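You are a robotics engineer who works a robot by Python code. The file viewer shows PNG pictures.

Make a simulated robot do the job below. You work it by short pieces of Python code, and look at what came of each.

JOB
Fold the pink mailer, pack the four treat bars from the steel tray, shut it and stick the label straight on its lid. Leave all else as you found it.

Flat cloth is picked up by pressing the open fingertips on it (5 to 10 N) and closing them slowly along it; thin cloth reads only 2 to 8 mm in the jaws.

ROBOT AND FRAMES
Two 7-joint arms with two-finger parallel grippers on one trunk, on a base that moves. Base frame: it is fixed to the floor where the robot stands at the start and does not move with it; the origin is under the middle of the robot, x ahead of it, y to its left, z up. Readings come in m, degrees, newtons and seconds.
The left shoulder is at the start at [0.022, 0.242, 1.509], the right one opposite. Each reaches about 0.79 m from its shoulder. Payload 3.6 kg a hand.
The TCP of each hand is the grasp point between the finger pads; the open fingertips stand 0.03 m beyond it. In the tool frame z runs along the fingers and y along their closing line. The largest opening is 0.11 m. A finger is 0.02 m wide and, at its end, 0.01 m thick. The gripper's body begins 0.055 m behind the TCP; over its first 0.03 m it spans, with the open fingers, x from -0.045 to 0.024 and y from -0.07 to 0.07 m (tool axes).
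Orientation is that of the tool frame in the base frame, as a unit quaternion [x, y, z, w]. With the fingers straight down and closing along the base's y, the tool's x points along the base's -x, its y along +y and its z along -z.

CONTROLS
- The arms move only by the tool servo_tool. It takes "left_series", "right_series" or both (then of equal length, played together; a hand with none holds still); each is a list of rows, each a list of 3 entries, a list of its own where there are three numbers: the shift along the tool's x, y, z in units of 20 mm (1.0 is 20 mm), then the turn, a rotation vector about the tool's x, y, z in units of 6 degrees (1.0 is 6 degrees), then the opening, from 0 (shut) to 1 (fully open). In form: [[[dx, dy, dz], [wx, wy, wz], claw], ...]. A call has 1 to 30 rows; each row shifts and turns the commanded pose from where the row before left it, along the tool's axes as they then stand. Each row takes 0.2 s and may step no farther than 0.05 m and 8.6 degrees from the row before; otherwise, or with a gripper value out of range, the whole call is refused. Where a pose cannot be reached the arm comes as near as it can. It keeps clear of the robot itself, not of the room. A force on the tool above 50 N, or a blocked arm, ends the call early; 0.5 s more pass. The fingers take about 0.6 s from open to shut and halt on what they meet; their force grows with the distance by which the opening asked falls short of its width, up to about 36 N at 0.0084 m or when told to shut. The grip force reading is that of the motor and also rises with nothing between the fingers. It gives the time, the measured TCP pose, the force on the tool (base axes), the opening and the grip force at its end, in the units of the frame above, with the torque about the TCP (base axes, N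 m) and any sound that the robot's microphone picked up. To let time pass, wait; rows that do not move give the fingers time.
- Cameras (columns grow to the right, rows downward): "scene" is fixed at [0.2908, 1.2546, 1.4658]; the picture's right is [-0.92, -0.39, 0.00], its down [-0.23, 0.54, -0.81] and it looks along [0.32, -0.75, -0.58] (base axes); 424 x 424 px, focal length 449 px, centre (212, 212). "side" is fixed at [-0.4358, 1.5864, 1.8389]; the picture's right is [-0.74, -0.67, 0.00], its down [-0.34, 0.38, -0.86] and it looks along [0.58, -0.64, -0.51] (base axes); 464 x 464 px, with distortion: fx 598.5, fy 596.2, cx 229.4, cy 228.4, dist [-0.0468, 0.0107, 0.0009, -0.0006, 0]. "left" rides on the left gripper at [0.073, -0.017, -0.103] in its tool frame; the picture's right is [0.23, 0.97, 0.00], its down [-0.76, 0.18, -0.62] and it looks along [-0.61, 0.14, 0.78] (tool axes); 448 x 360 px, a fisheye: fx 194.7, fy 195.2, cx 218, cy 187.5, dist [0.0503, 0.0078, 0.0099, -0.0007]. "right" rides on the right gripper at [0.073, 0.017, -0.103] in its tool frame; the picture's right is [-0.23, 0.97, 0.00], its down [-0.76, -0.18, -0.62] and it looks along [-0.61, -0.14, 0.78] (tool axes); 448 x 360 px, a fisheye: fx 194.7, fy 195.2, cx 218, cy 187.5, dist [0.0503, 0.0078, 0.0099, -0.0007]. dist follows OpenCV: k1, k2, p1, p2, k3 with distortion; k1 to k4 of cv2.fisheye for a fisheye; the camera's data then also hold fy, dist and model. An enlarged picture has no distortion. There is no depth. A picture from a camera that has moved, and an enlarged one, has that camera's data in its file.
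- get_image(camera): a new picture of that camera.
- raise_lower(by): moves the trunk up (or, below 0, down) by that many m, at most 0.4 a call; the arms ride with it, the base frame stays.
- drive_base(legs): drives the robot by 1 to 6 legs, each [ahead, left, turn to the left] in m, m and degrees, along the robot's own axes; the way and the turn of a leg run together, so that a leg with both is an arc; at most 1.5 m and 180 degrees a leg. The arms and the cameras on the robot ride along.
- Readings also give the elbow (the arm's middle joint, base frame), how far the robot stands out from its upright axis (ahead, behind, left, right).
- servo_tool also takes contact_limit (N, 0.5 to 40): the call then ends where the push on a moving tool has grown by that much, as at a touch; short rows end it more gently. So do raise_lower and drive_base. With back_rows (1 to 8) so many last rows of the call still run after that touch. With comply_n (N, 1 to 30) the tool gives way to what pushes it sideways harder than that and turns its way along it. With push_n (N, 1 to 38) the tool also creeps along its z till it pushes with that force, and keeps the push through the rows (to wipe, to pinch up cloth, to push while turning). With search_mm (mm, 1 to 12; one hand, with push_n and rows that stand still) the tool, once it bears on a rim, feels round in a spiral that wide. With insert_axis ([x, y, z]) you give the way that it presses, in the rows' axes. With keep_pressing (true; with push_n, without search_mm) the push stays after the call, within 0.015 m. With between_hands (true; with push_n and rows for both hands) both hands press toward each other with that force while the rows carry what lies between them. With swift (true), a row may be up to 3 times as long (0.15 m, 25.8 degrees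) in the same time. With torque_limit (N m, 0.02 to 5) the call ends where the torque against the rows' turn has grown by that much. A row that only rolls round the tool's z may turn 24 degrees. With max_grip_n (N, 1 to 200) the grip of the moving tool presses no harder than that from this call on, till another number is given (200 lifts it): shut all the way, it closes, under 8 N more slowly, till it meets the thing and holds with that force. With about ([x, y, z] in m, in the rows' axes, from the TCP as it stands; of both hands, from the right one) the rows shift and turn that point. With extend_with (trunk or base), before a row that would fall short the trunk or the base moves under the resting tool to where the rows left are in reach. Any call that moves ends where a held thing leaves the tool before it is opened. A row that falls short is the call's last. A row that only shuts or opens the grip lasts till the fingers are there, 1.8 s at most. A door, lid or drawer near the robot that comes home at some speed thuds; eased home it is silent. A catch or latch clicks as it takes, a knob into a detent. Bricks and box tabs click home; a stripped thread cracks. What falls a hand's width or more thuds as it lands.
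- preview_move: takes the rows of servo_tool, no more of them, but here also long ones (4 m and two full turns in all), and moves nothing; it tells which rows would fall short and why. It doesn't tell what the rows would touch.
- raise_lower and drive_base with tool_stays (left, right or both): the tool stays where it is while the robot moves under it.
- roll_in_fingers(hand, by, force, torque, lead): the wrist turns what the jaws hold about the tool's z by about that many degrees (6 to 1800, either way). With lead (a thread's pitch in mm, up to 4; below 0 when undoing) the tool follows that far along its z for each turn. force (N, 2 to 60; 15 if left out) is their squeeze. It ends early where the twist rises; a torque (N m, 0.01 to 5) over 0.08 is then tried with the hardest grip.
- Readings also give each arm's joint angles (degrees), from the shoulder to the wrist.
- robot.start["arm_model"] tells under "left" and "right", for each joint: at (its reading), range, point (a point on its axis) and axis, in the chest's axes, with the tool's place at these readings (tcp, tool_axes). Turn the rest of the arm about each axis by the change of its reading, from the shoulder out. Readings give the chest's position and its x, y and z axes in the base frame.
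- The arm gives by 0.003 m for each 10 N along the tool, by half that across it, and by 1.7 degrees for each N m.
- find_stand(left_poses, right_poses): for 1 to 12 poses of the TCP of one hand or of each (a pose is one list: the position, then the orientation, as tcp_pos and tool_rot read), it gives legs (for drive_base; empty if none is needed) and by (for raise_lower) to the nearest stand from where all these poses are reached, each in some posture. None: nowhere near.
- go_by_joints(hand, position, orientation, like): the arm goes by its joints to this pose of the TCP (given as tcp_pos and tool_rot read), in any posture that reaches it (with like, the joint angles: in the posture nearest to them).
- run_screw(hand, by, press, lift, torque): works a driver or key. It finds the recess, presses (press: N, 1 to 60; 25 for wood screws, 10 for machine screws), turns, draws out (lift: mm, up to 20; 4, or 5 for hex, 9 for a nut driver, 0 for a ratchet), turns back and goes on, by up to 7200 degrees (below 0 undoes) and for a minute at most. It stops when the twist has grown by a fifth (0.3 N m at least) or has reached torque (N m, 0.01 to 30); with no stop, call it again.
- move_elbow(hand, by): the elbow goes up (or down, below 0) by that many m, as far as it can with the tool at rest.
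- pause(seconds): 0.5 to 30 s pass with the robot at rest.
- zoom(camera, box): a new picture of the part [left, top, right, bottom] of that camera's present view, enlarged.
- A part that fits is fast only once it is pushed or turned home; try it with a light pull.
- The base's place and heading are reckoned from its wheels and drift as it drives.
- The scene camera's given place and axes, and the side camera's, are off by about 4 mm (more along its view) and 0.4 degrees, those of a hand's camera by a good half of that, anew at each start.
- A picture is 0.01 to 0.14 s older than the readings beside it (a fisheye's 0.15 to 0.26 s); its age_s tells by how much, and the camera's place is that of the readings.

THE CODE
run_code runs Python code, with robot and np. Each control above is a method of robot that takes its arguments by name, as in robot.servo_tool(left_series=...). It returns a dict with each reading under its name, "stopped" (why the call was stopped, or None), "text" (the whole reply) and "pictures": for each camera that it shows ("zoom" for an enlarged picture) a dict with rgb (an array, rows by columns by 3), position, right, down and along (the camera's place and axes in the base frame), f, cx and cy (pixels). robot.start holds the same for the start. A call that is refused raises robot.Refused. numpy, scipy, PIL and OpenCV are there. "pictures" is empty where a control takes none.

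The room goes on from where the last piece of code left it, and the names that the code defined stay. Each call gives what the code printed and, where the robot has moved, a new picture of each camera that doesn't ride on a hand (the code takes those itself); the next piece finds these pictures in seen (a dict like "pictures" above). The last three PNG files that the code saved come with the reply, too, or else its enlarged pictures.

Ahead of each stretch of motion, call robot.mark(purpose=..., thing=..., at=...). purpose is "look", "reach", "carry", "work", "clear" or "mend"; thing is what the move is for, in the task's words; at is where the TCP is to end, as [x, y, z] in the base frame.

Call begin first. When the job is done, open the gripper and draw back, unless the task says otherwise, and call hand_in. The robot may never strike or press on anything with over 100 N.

Request:
begin()

```text
The code runs in /workdir/runs/start0.
t: 0.0
left_tcp_pos: [0.3901, 0.1311, 1.0556]
left_tool_rot: [-0.001, 1.0, 0.0, 0.0]
left_force: [0.3, 0.2, 0.6]
left_ft_torque: [0.02, -0.01, 0.01]
left_gripper_width: 0.1099
left_finger_force: 0.1
left_joint angles: [11.9, -5.5, -14.3, 90.0, 43.8, -128.8, 60.8]
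left_elbow: [0.1113, 0.2064, 1.2099]
right_tcp_pos: [0.3911, -0.125, 1.0065]
right_tool_rot: [0.0, 1.0, 0.0, -0.001]
right_force: [1.0, 0.1, -0.5]
right_ft_torque: [0.02, 0.01, -0.02]
right_gripper_width: 0.1099
right_finger_force: 0.0
right_joint angles: [63.4, 22.6, -111.1, 80.2, -131.1, 66.5, -128.9]
right_elbow: [0.2817, -0.339, 1.3633]
trunk travel left (down, up): [-0.622, 0.141]
robot x, y, heading: [-0.0043, -0.0019, 0.1]
stands out: [0.451, 0.284, 0.3, 0.412]
chest position: [0.0023, -0.0008, 1.5094]
chest axes: [[1.0, 0.0, -0.0052], [0.0, 1.0, 0.0], [0.0052, 0.0, 1.0]]
at 0 s; pictures: scene, side
```

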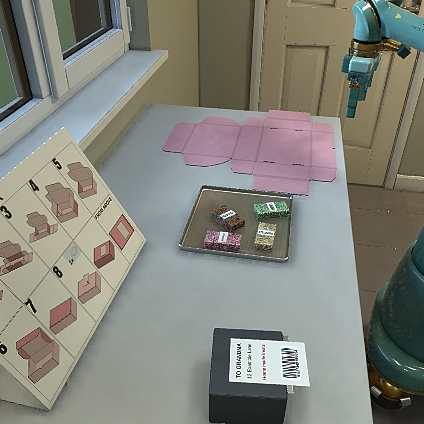

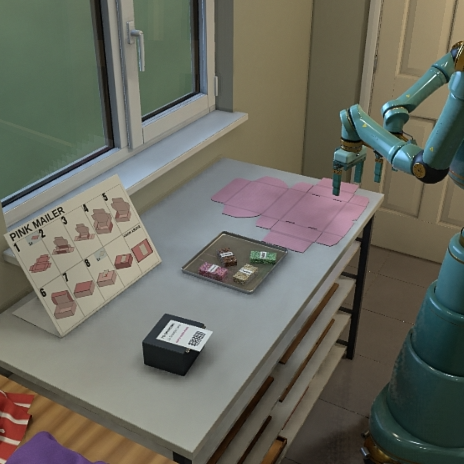

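```python
import numpy as np
from PIL import Image
print(robot.start.keys())
print(robot.start['arm_model'])
r=robot.zoom(camera='side', box=[0,170,170,340])
Image.fromarray(r['pictures']['zoom']['rgb']).save('a.png')
print(r['pictures']['zoom']['rgb'].shape)
r=robot.zoom(camera='scene', box=[150,60,350,260])
Image.fromarray(r['pictures']['zoom']['rgb']).save('b.png')
r=robot.zoom(camera='side', box=[200,130,380,310])
Image.fromarray(r['pictures']['zoom']['rgb']).save('c.png')
```

```text
dict_keys(['stopped', 'text', 't', 'left_tcp_pos', 'left_tool_rot', 'left_force', 'left_ft_torque', 'left_gripper_width', 'left_finger_force', 'left_joint angles', 'left_elbow', 'right_tcp_pos', 'right_tool_rot', 'right_force', 'right_ft_torque', 'right_gripper_width', 'right_finger_force', 'right_joint angles', 'right_elbow', 'trunk travel left (down, up)', 'robot x, y, heading', 'stands out', 'chest position', 'chest axes', 'pictures', 'arm_model'])
{'left': {'at': [11.94, -5.51, -14.29, 90.0, 43.78, -128.75, 60.79], 'range': [[-66.0, 170.0], [-23.0, 147.0], [-147.0, 147.0], [2.0, 144.0], [-164.0, 164.0], [-164.0, 164.0], [-172.0, 172.0]], 'point': [[0.0195, 0.1737, 0.0002], [0.0195, 0.2418, 0.0002], [0.0388, 0.2328, -0.0909], [0.1113, 0.2047, -0.297], [0.2043, 0.1792, -0.3048], [0.389, 0.1311, -0.2609], [0.3892, 0.1311, -0.3159]], 'axis': [[0.0, -1.0, 0.0], [0.9783, 0.0, 0.2073], [-0.2063, 0.096, 0.9738], [-0.2608, -0.9646, 0.0398], [-0.9431, 0.2457, -0.224], [-0.7583, -0.4226, 0.4963], [-0.0051, 0.0, 1.0]], 'slides': [False, False, False, False, False, False, False], 'tcp': [0.3899, 0.1311, -0.4509], 'tool_axes': [[-1.0, -0.0001, -0.0051], [-0.0001, 1.0, 0.0], [0.0051, 0.0, -1.0]]}, 'right': {'at': [63.44, 22.61, -111.12, 80.17, -131.12, 66.51, -128.92], 'range': [[-66.0, 170.0], [-23.0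, 147.0], [-147.0, 147.0], [2.0, 144.0], [-164.0, 164.0], [-164.0, 164.0], [-172.0, 172.0]], 'point': [[0.0195, -0.1736, 0.0003], [0.0195, -0.2416, 0.0003], [0.0968, -0.2776, -0.0383], [0.2818, -0.3365, -0.1425], [0.3322, -0.2797, -0.2023], [0.3907, -0.1264, -0.3092], [0.3909, -0.1262, -0.3642]], 'axis': [[0.0, -1.0, 0.0], [-0.4469, 0.0, -0.8946], [0.8259, -0.3845, -0.4125], [0.5408, 0.3327, 0.7726], [0.2984, 0.7828, -0.546], [-0.6717, 0.5451, -0.5016], [0.004, 0.0023, -1.0]], 'slides': [False, False, False, False, False, False, False], 'tcp': [0.3914, -0.1259, -0.4992], 'tool_axes': [[-1.0, 0.0, -0.004], [0.0, 1.0, 0.0023], [0.004, 0.0023, -1.0]]}}
(464, 464, 3)
at 0 s; pictures: a.png, b.png, c.png
```

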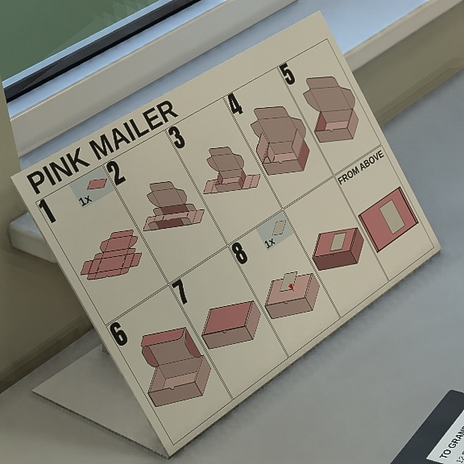

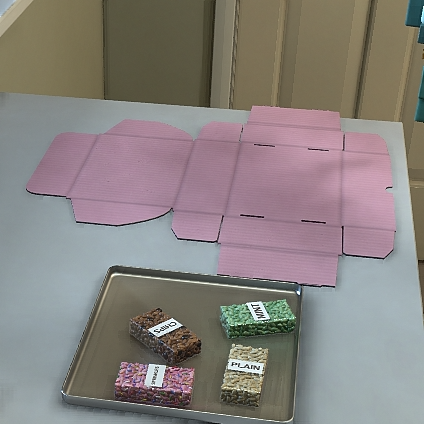

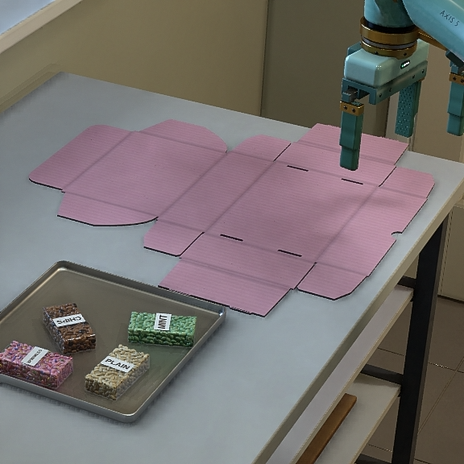

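```python
def Z(cam,box,name,scale=2):
    r=robot.zoom(camera=cam, box=box)
    p=r['pictures']['zoom']
    im=Image.fromarray(p['rgb'])
    if scale!=1: im=im.resize((im.width*scale,im.height*scale),Image.BICUBIC)
    im.save(name)
    return p
Z('side',[15,205,92,282],'a.png')
Z('side',[65,185,142,262],'b.png')
Z('side',[40,250,120,330],'c.png')
```

```text
at 0 s; pictures: a.png, b.png, c.png
```

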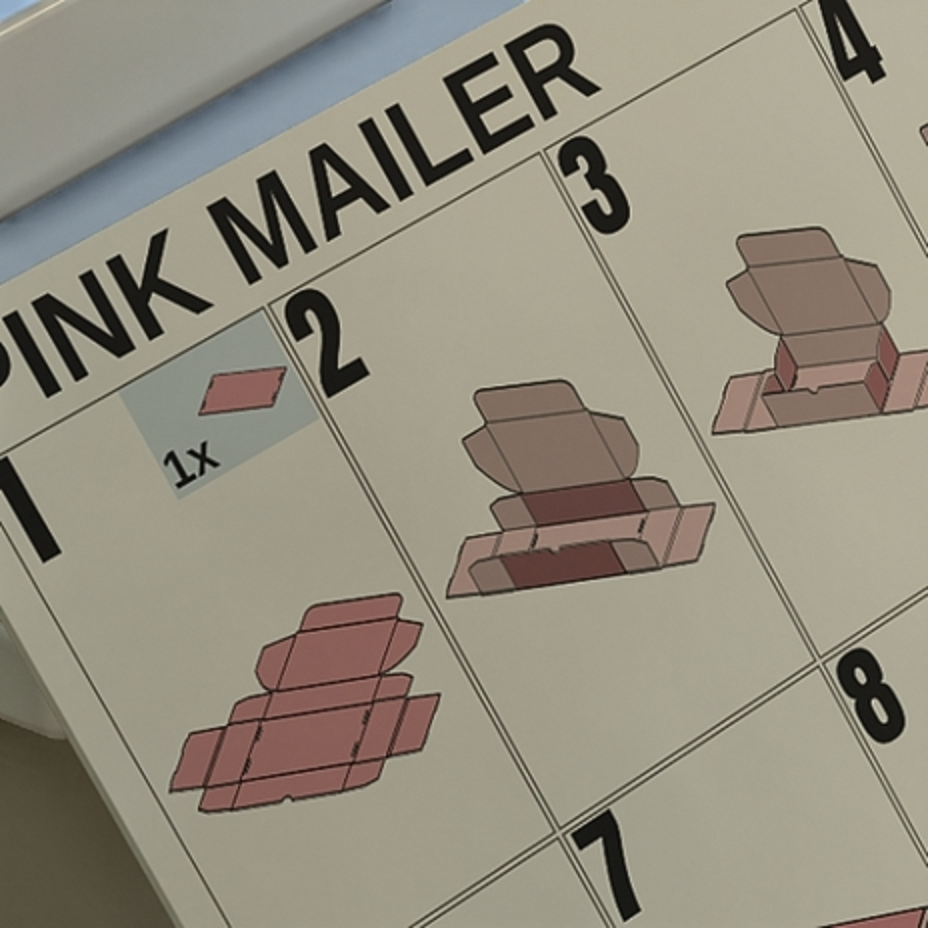

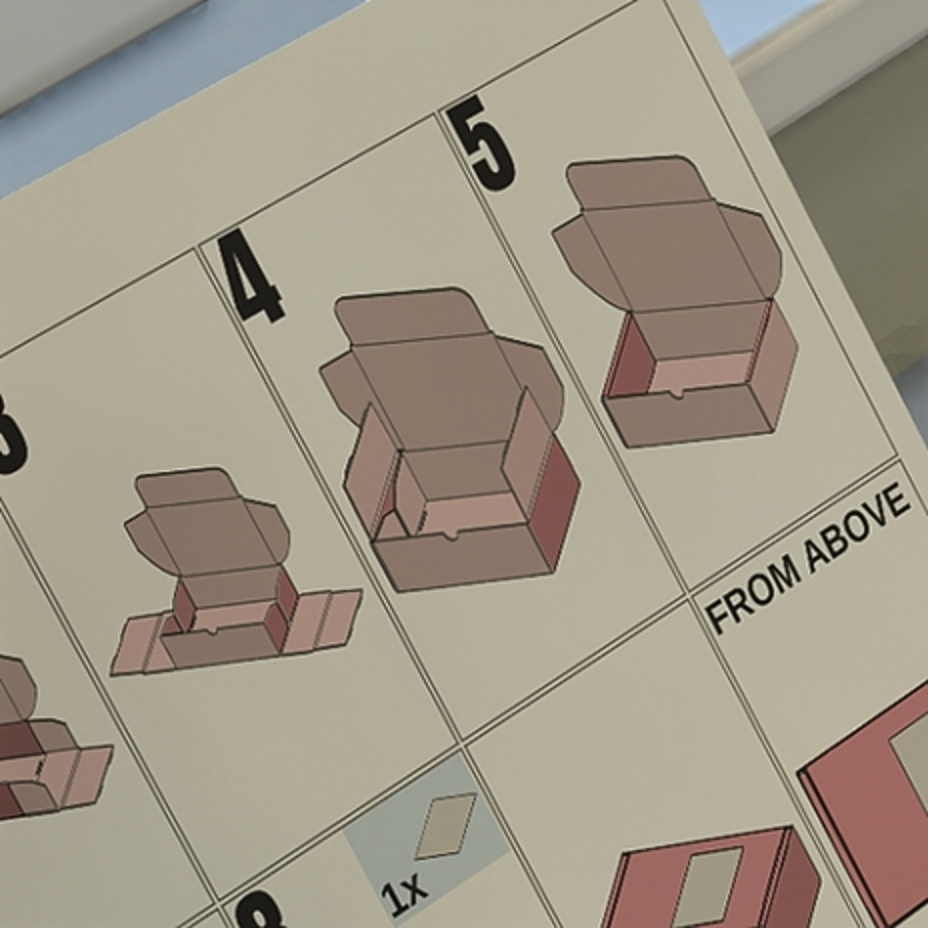

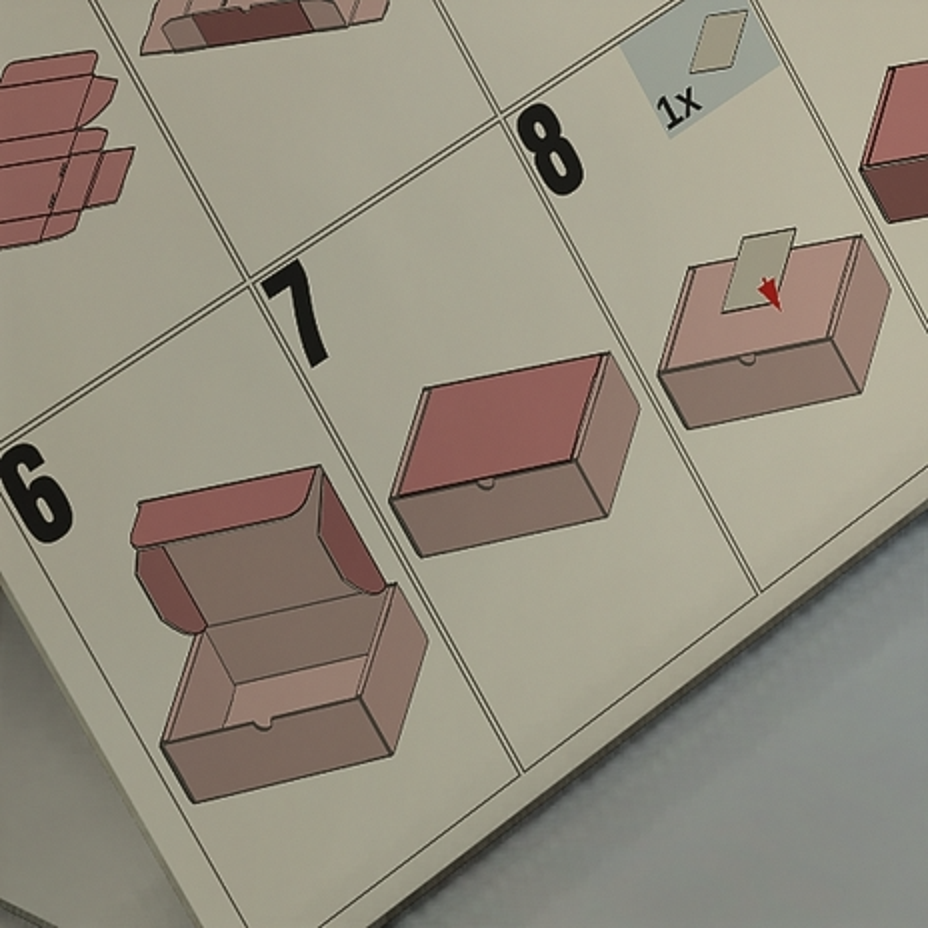

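```python
Z('scene',[0,150,110,260],'a.png')
Z('scene',[0,200,140,340],'b.png')
Z('scene',[0,280,110,390],'c.png')
```

```text
at 0 s; pictures: a.png, b.png, c.png
```

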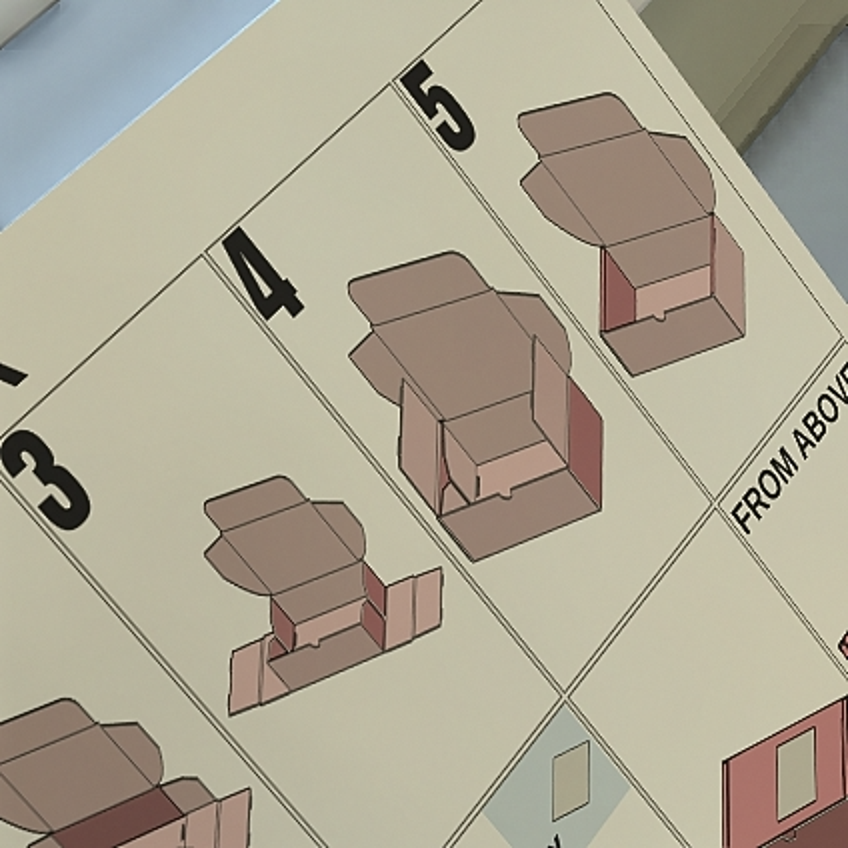

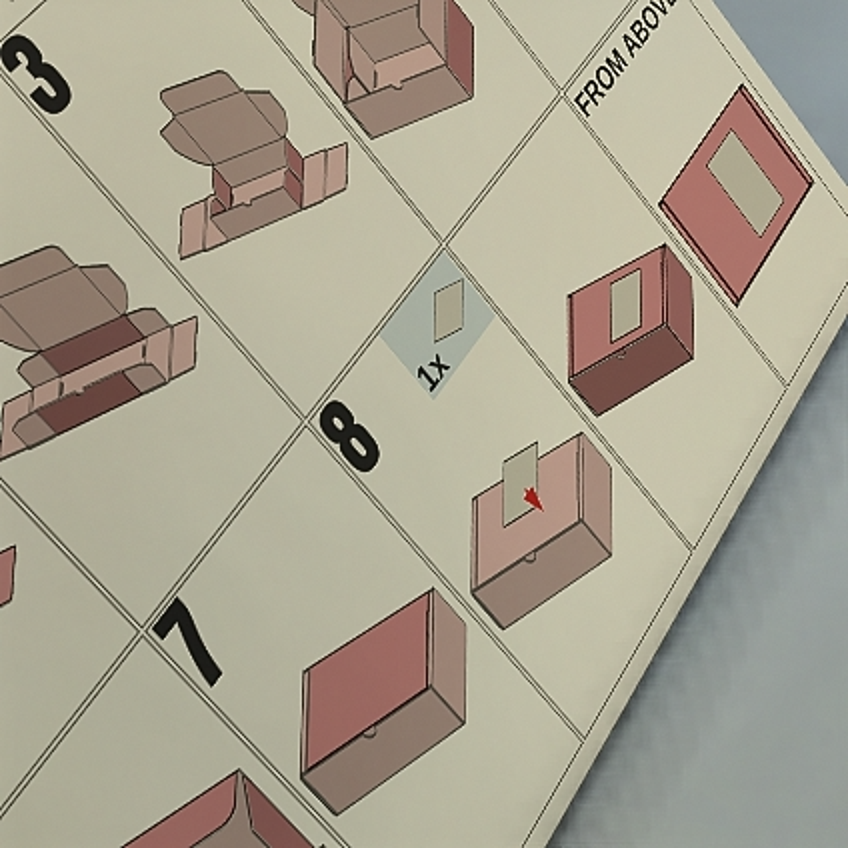

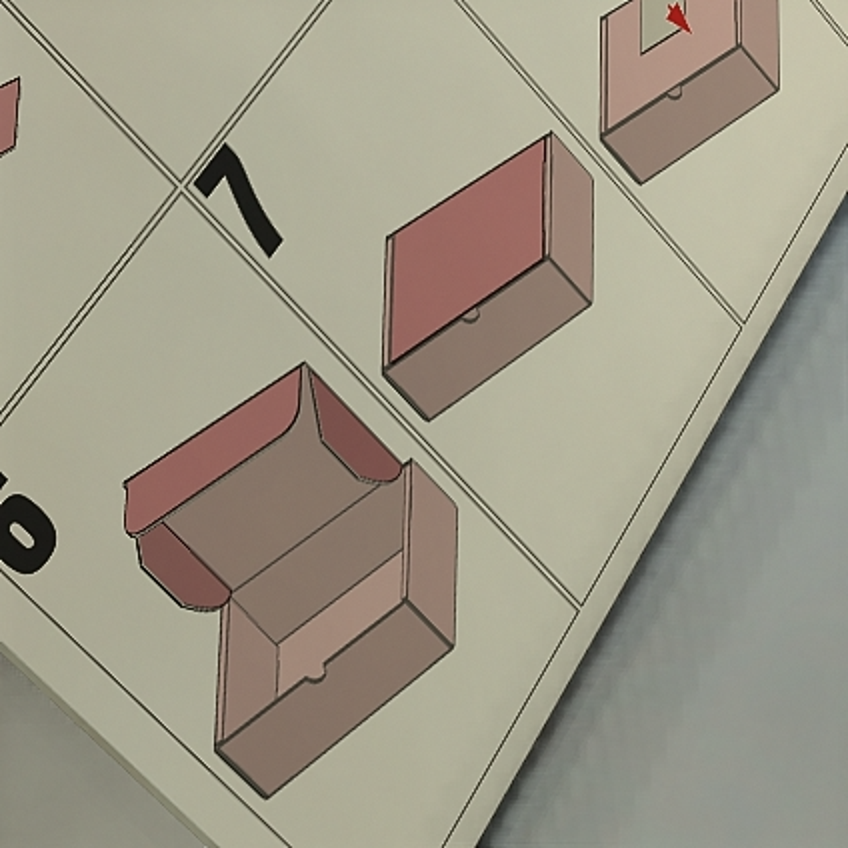

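```python
def G(cam,name,scale=2):
    r=robot.get_image(camera=cam)
    p=r['pictures'][cam]
    im=Image.fromarray(p['rgb'])
    if scale!=1: im=im.resize((im.width*scale,im.height*scale),Image.BICUBIC)
    im.save(name)
    return p
pl=G('left','a.png'); pr=G('right','b.png')
for p in (pl,pr,robot.start['pictures']['scene'],robot.start['pictures']['side']):
    print({k:v for k,v in p.items() if k!='rgb'})
```

```text
{'position': array([0.3176, 0.1144, 1.1582]), 'right': array([-2.268e-01,  9.739e-01, -6.000e-04]), 'down': array([0.762 , 0.1778, 0.6228]), 'along': array([ 0.6066,  0.1407, -0.7824]), 'f': 194.7, 'cx': 218.0, 'cy': 187.5, 'fy': 195.2, 'dist': array([ 0.0503,  0.0078,  0.0099, -0.0007]), 'model': 'fisheye', 'age_s': 0.244}
{'position': array([ 0.3184, -0.1082,  1.1108]), 'right': array([2.280e-01, 9.737e-01, 8.000e-04]), 'down': array([ 0.7627, -0.179 ,  0.6215]), 'along': array([ 0.6053, -0.1411, -0.7835]), 'f': 194.7, 'cx': 218.0, 'cy': 187.5, 'fy': 195.2, 'dist': array([ 0.0503,  0.0078,  0.0099, -0.0007]), 'model': 'fisheye', 'age_s': 0.23}
{'position': array([0.2908, 1.2546, 1.4658]), 'right': array([-0.9187, -0.3949,  0.    ]), 'down': array([-0.23 ,  0.535, -0.813]), 'along': array([ 0.3211, -0.7469, -0.5823]), 'f': 449.0, 'cx': 212.0, 'cy': 212.0, 'age_s': 0.107}
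{'position': array([-0.4358,  1.5864,  1.8389]), 'right': array([-0.7445, -0.6677,  0.    ]), 'down': array([-0.339 ,  0.378 , -0.8615]), 'along': array([ 0.5752, -0.6413, -0.5078]), 'f': 598.5, 'cx': 229.4, 'cy': 228.4, 'fy': 596.2, 'dist': array([-0.0468,  0.0107,  0.0009, -0.0006,  0.    ]), 'model': 'radial', 'age_s': 0.096}
at 0 s; pictures: a.png, b.png
```

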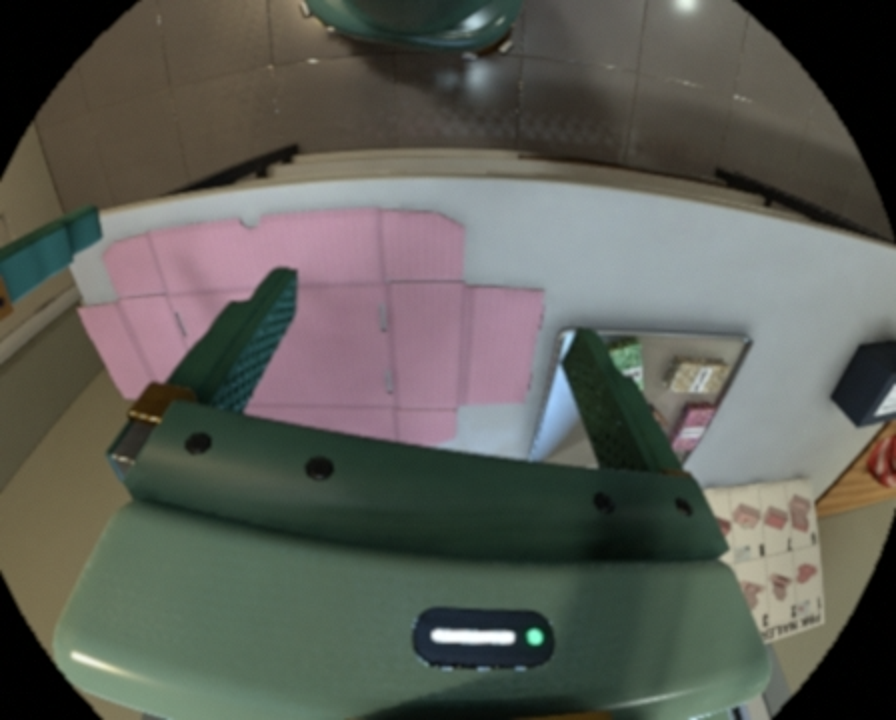

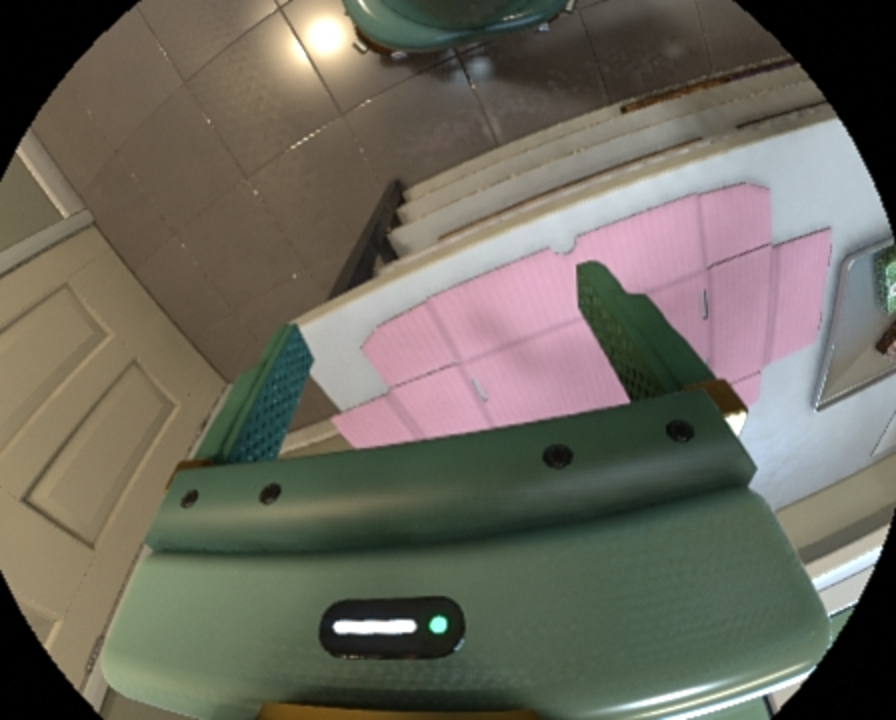

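```python
import cv2
def ray(p,u,v):
    f=p['f']; fy=p.get('fy',f)
    x=(u-p['cx'])/f; y=(v-p['cy'])/fy
    m=p.get('model')
    if m=='fisheye':
        q=cv2.fisheye.undistortPoints(np.array([[[x,y]]],float),np.eye(3),np.array(p['dist'],float)); x,y=q[0,0]
    elif m=='radial':
        q=cv2.undistortPoints(np.array([[[x,y]]],float),np.eye(3),np.array(p['dist'],float)); x,y=q[0,0]
    d=x*np.array(p['right'])+y*np.array(p['down'])+np.array(p['along'])
    return np.array(p['position']),d/np.linalg.norm(d)
def proj(p,P):
    P=np.atleast_2d(np.array(P,float))-p['position']
    c=np.stack([P@p['right'],P@p['down'],P@p['along']],1)
    f=p['f']; fy=p.get('fy',f); m=p.get('model')
    if m=='fisheye':
        r=np.hypot(c[:,0],c[:,1]); th=np.arctan2(r,c[:,2]); k=p['dist']
        td=th*(1+k[0]*th**2+k[1]*th**4+k[2]*th**6+k[3]*th**8)
        x=c[:,0]/np.maximum(r,1e-9)*td; y=c[:,1]/np.maximum(r,1e-9)*td
    else:
        x=c[:,0]/c[:,2]; y=c[:,1]/c[:,2]
        if m=='radial':
            k1,k2,p1,p2,k3=p['dist']; r2=x*x+y*y; s=1+k1*r2+k2*r2**2+k3*r2**3
            x,y=x*s+2*p1*x*y+p2*(r2+2*x*x), y*s+p1*(r2+2*y*y)+2*p2*x*y
    return np.stack([p['cx']+f*x,p['cy']+fy*y],1)
def onz(p,u,v,z):
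    o,d=ray(p,u,v); return o+d*(z-o[2])/d[2]
def tri(*obs):
    A=np.zeros((3,3));b=np.zeros(3);R=[]
    for p,u,v in obs:
        o,d=ray(p,u,v); M=np.eye(3)-np.outer(d,d); A+=M;b+=M@o;R.append((o,M))
    X=np.linalg.solve(A,b)
    return X,[round(float(np.linalg.norm(M@(X-o))),4) for o,M in R]
np.set_printoptions(precision=4,suppress=True,linewidth=150)
zs1=Z('scene',[240,100,345,205],'a.png')
zd1=Z('side',[255,160,375,280],'b.png')
zl1=Z('left',[130,85,290,245],'c.png')
for p in (zs1,zd1,zl1): print({k:v for k,v in p.items() if k!='rgb'},p['rgb'].shape)
```

```text
{'position': array([0.2908, 1.2546, 1.4658]), 'right': array([-0.9187, -0.3949,  0.    ]), 'down': array([-0.23 ,  0.535, -0.813]), 'along': array([ 0.3211, -0.7469, -0.5823]), 'f': 1813.0, 'cx': -113.1, 'cy': 452.3, 'age_s': 0.107} (424, 424, 3)
{'position': array([-0.4358,  1.5864,  1.8389]), 'right': array([-0.7445, -0.6677,  0.    ]), 'down': array([-0.339 ,  0.378 , -0.8615]), 'along': array([ 0.5752, -0.6413, -0.5078]), 'f': 2295.4, 'cx': -97.5, 'cy': 264.6, 'age_s': 0.096} (464, 464, 3)
{'position': array([0.3176, 0.1144, 1.1582]), 'right': array([-0.2268,  0.9739, -0.0006]), 'down': array([0.762 , 0.1778, 0.6228]), 'along': array([ 0.6066,  0.1407, -0.7824]), 'f': 475.8, 'cx': 248.7, 'cy': 292.0, 'age_s': 0.244} (448, 448, 3)
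at 0 s; pictures: a.png, b.png, c.png
```

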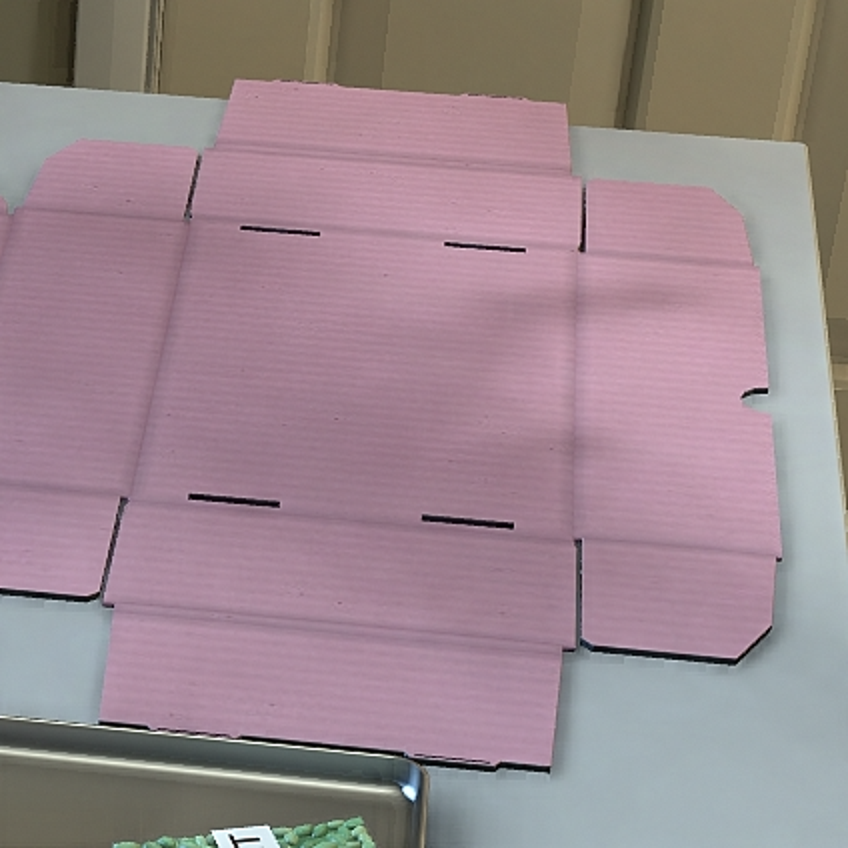

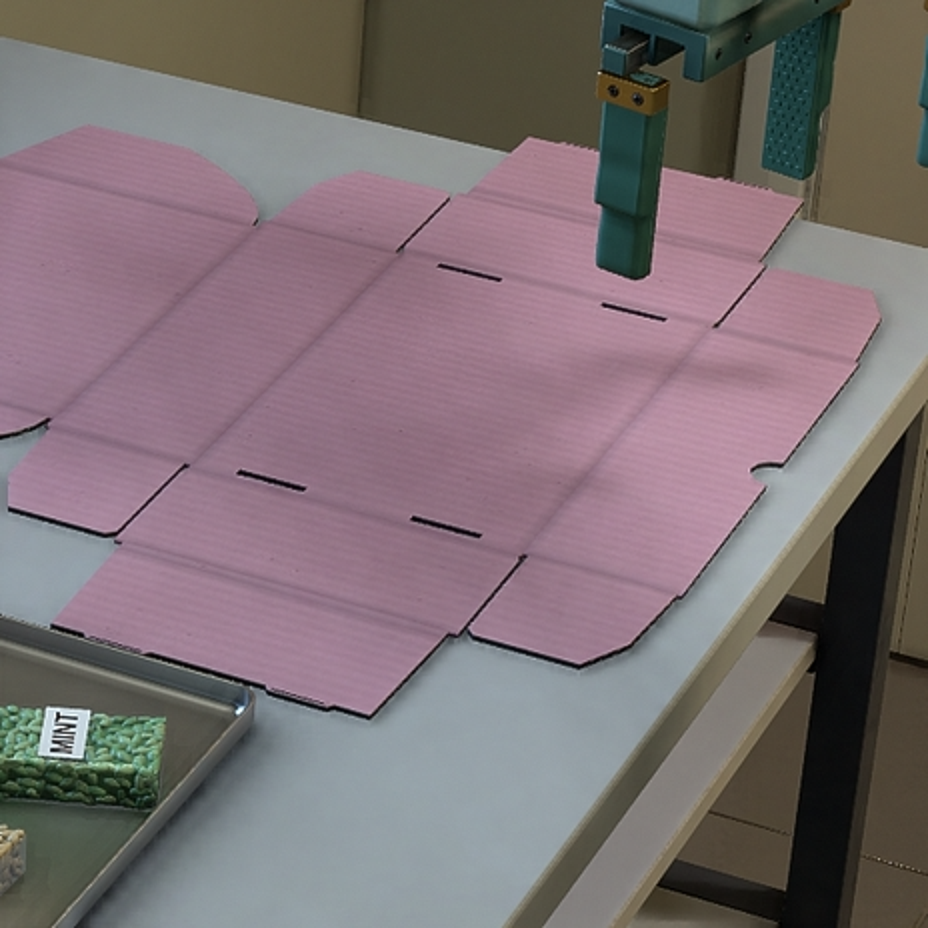

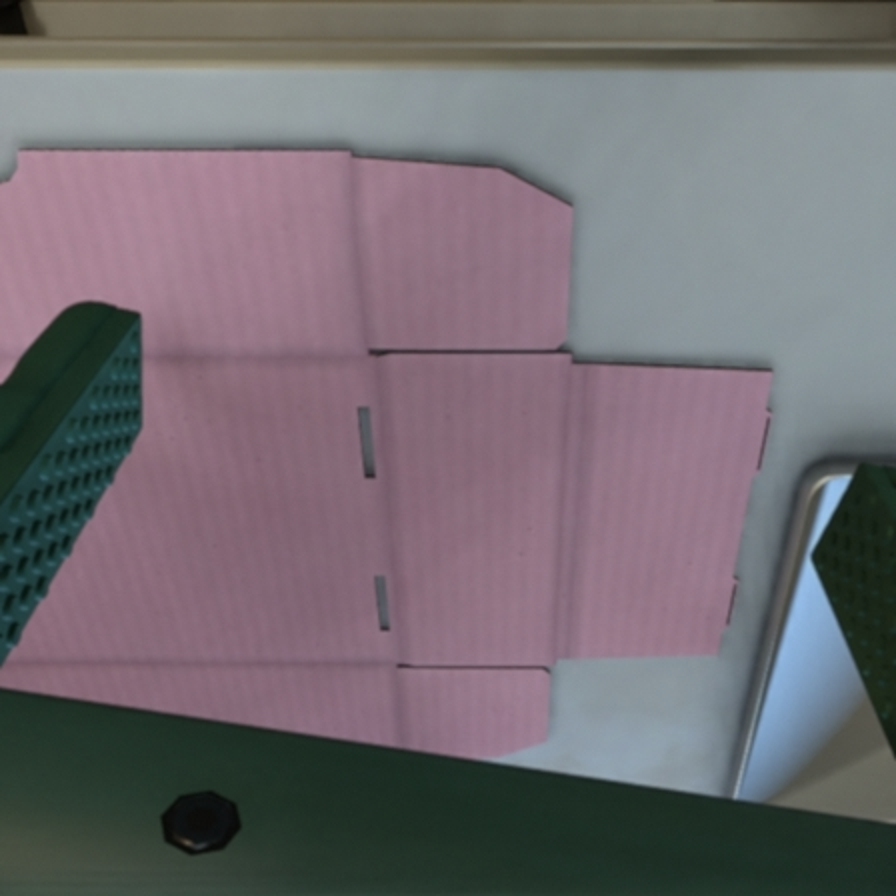

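```python
def o(p,u,v,s=2): return (p,(u+0.5)/s-0.5,(v+0.5)/s-0.5)
pts={
'LflapFrontTip':[o(zs1,550,766),o(zd1,371,713),o(zl1,772,370)],
'LflapBackTip':[o(zs1,100,721),o(zd1,52,624),o(zl1,719,654)],
'frontwall_Ltop':[o(zs1,781,557),o(zd1,682,596),o(zl1,351,151)],
'Lear_chamf1':[o(zs1,772,626),o(zd1,631,644),o(zl1,500,168)],
'Lear_chamf2':[o(zs1,736,658),o(zd1,581,662),o(zl1,573,207)],
'baseFL':[o(zs1,578,539),o(zd1,524,555),o(zl1,370,352)],
'baseBL':[o(zs1,124,497),o(zd1,186,464),o(zl1,398,665)],
'slotFL_f':[o(zs1,513,523),o(zd1,481,534),o(zl1,363,407)],
}
for k,v in pts.items():
    print(k,*tri(*v), tri(v[0],v[2])[0], tri(v[1],v[2])[0], tri(v[0],v[1])[0])
```

```text
LflapFrontTip [0.4496 0.2537 0.8192] [0.0022, 0.0013, 0.0035] [0.4501 0.254  0.8196] [0.4508 0.2534 0.8193] [0.4473 0.2552 0.8197]
LflapBackTip [0.5913 0.2872 0.8205] [0.0019, 0.0024, 0.0043] [0.5921 0.2875 0.8215] [0.5924 0.287  0.8208] [0.5901 0.2864 0.8185]
frontwall_Ltop [0.4074 0.0853 0.8166] [0.0031, 0.0014, 0.0044] [0.4078 0.0857 0.8177] [0.4098 0.0843 0.8151] [0.4039 0.0894 0.8186]
Lear_chamf1 [0.4011 0.135  0.8176] [0.003, 0.0014, 0.0043] [0.4017 0.1355 0.8182] [0.4031 0.1344 0.817 ] [0.398  0.1381 0.8191]
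Lear_chamf2 [0.408  0.1625 0.8186] [0.0027, 0.0013, 0.004] [0.4085 0.1629 0.8191] [0.4096 0.162  0.8183] [0.4051 0.165  0.8198]
baseFL [0.4766 0.1024 0.8178] [0.0034, 0.0017, 0.0048] [0.4767 0.1027 0.8192] [0.4794 0.1014 0.8162] [0.4724 0.1078 0.82  ]
baseBL [0.6337 0.1394 0.8197] [0.0024, 0.0022, 0.0046] [0.634  0.1395 0.821 ] [0.6355 0.1389 0.8196] [0.6311 0.1414 0.8192]
slotFL_f [0.4995 0.103  0.8196] [0.0027, 0.002, 0.0046] [0.4999 0.1034 0.8209] [0.5017 0.1022 0.8187] [0.4965 0.1055 0.82  ]
at 0 s; pictures: none, as the robot has not moved
```

```python
from PIL import ImageDraw
def ortho(ps,z,xr,yr,res=0.0006,name=None,grid=0.05,frame=None):
    # picture: up = +x, left = +y
    if not isinstance(ps,list): ps=[ps]
    xs=np.arange(xr[1],xr[0],-res); ys=np.arange(yr[1],yr[0],-res)
    X,Y=np.meshgrid(xs,ys,indexing='ij')
    P=np.stack([X.ravel(),Y.ravel(),np.full(X.size,z)],1)
    if frame is not None: P=frame(P)
    out=np.zeros(X.shape+(3,),np.uint8)
    for p in ps:
        uv=proj(p,P).astype(np.float32)
        mx=uv[:,0].reshape(X.shape);my=uv[:,1].reshape(X.shape)
        im=cv2.remap(p['rgb'],mx,my,cv2.INTER_CUBIC)
        h,w=p['rgb'].shape[:2]
        ok=(mx>0)&(mx<w-1)&(my>0)&(my<h-1)&(((P-p['position'])@p['along']).reshape(X.shape)>0)
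        out[ok]=im[ok]
    im=Image.fromarray(out); d=ImageDraw.Draw(im,'RGBA')
    if grid:
        for x in np.arange(np.ceil(xr[0]/grid)*grid,xr[1],grid):
            r=(xr[1]-x)/res; d.line([0,r,im.width,r],fill=(255,255,0,70)); d.text((2,r),'%.2f'%x,fill=(255,255,0))
        for y in np.arange(np.ceil(yr[0]/grid)*grid,yr[1],grid):
            c=(yr[1]-y)/res; d.line([c,0,c,im.height],fill=(255,255,0,70)); d.text((c+2,2),'%.2f'%y,fill=(255,255,0))
    if name: im.save(name)
    return im
def zoomp(cam,box): return robot.zoom(camera=cam,box=box)['pictures']['zoom']
S0=robot.start['pictures']['scene']; D0=robot.start['pictures']['side']
zs2=zoomp('scene',[155,100,260,205]); zs3=zoomp('scene',[170,175,300,305]); zs4=zoomp('scene',[200,314,310,424])
zd2=zoomp('side',[200,160,300,260]); zd3=zoomp('side',[180,215,290,325]); zd4=zoomp('side',[135,300,220,385])
ortho([S0,zs3,zs4,zs1,zs2],0.819,(0.25,1.1),(-0.45,1.1),res=0.0012,name='a.png',grid=0.1)
ortho([S0,zs3,zs1,zs2],0.819,(0.35,1.0),(-0.3,0.35),res=0.0006,name='b.png')
ortho([D0,zd3,zd1,zd2],0.819,(0.35,1.0),(-0.3,0.35),res=0.0006,name='c.png')
```

```text
at 0 s; pictures: a.png, b.png, c.png
```

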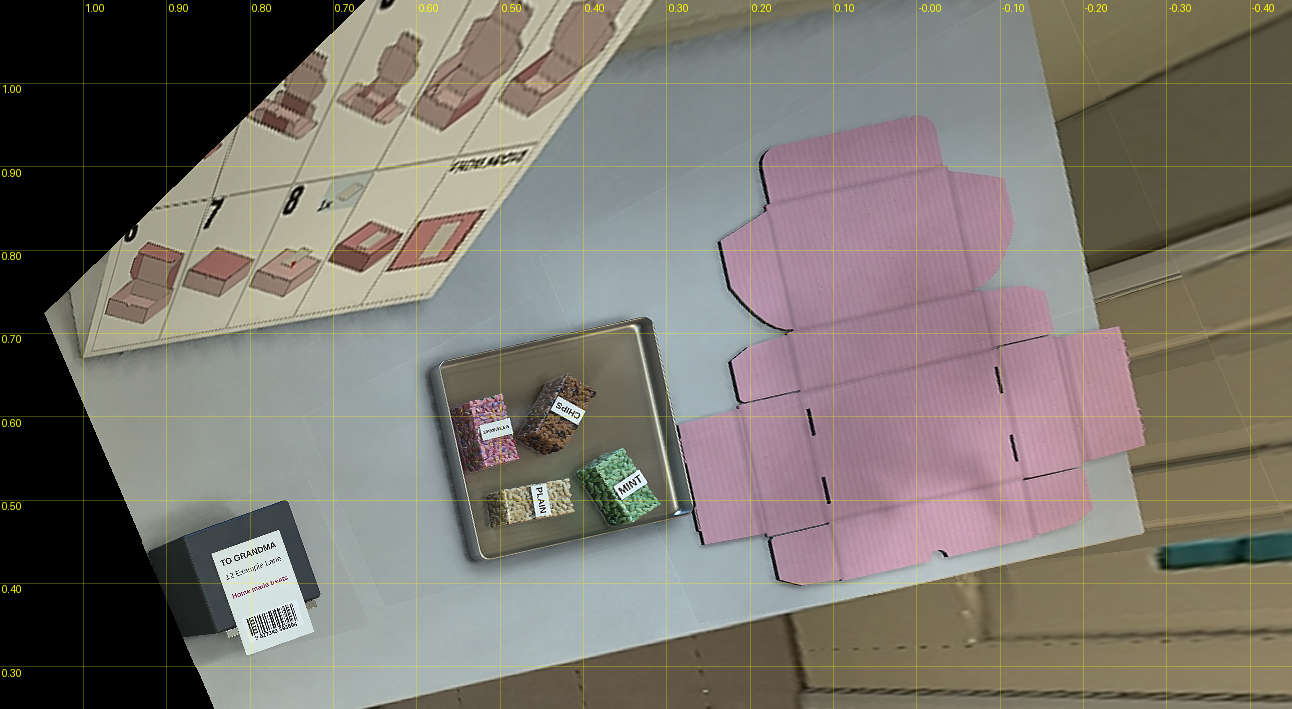

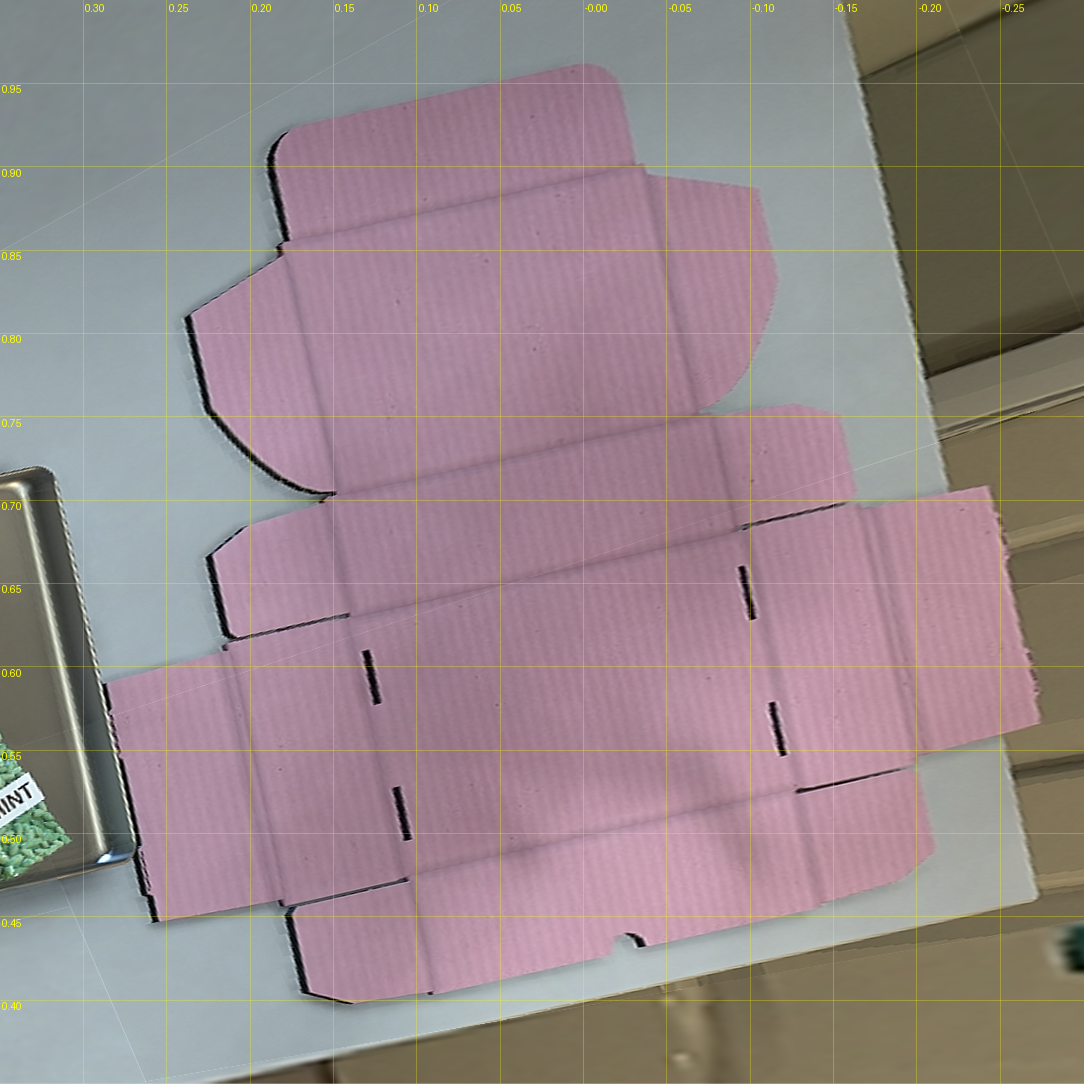

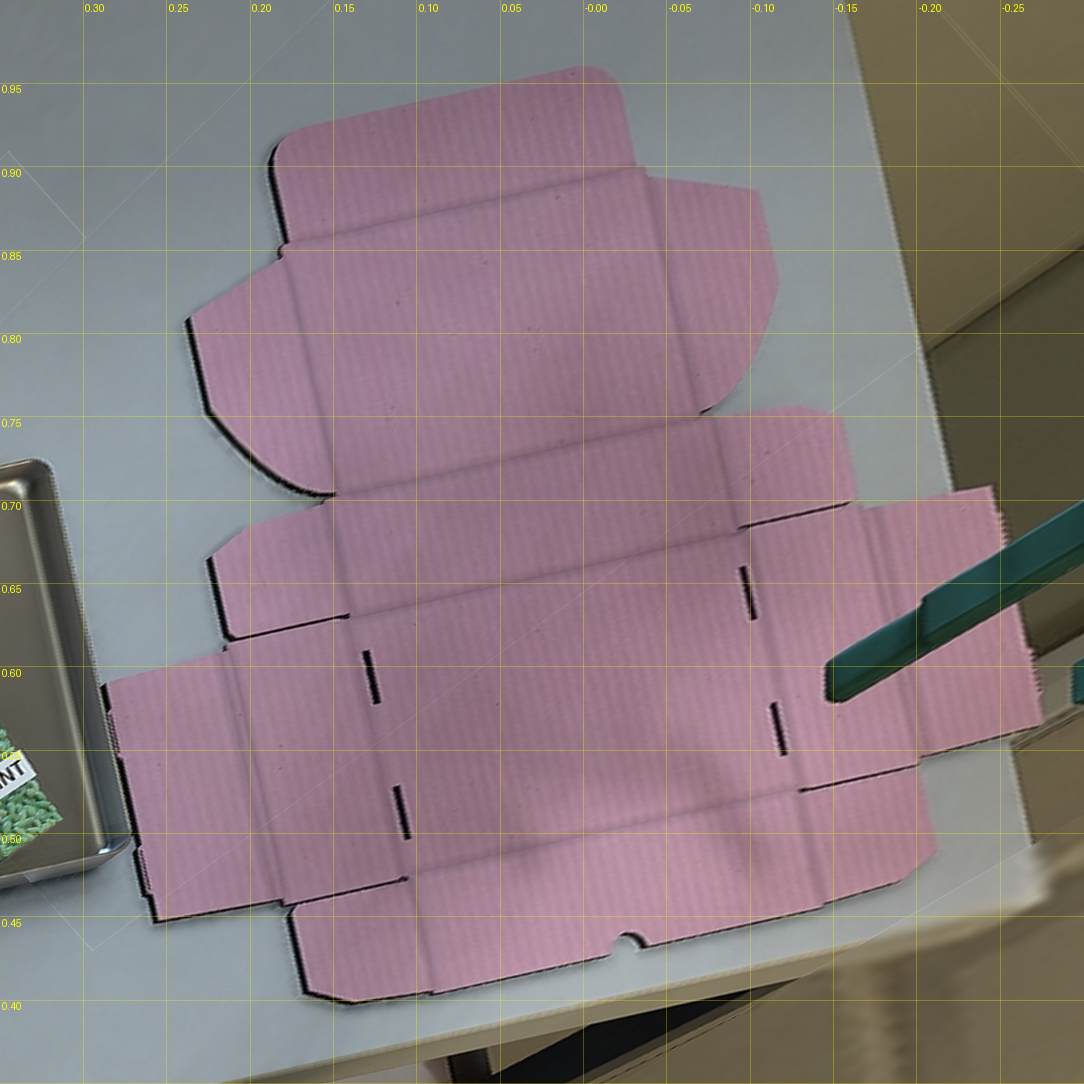

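```python
class Fr:
    def __init__(s,c,deg):
        s.c=np.array([c[0],c[1],0.]); s.deg=deg; a=np.radians(deg)
        s.R=np.array([[np.cos(a),-np.sin(a),0],[np.sin(a),np.cos(a),0],[0,0,1]])
    def __call__(s,P): return np.array(P,float)@s.R.T+s.c
    def inv(s,P): return (np.array(P,float)-s.c)@s.R
B=Fr((0.578,0.006),12.6)
ortho([S0,zs3,zs1,zs2],0.819,(-0.2,0.4),(-0.3,0.33),res=0.0005,name='b.png',frame=B,grid=0.02)
zr1=zoomp('right',[150,80,430,240])
ortho([pl,zl1],0.819,(-0.2,0.2),(-0.3,0.33),res=0.0005,name='a.png',frame=B,grid=0.02)
ortho([pr,zr1],0.819,(-0.2,0.2),(-0.3,0.33),res=0.0005,name='c.png',frame=B,grid=0.02)
```

```text
at 0 s; pictures: b.png, a.png, c.png
```

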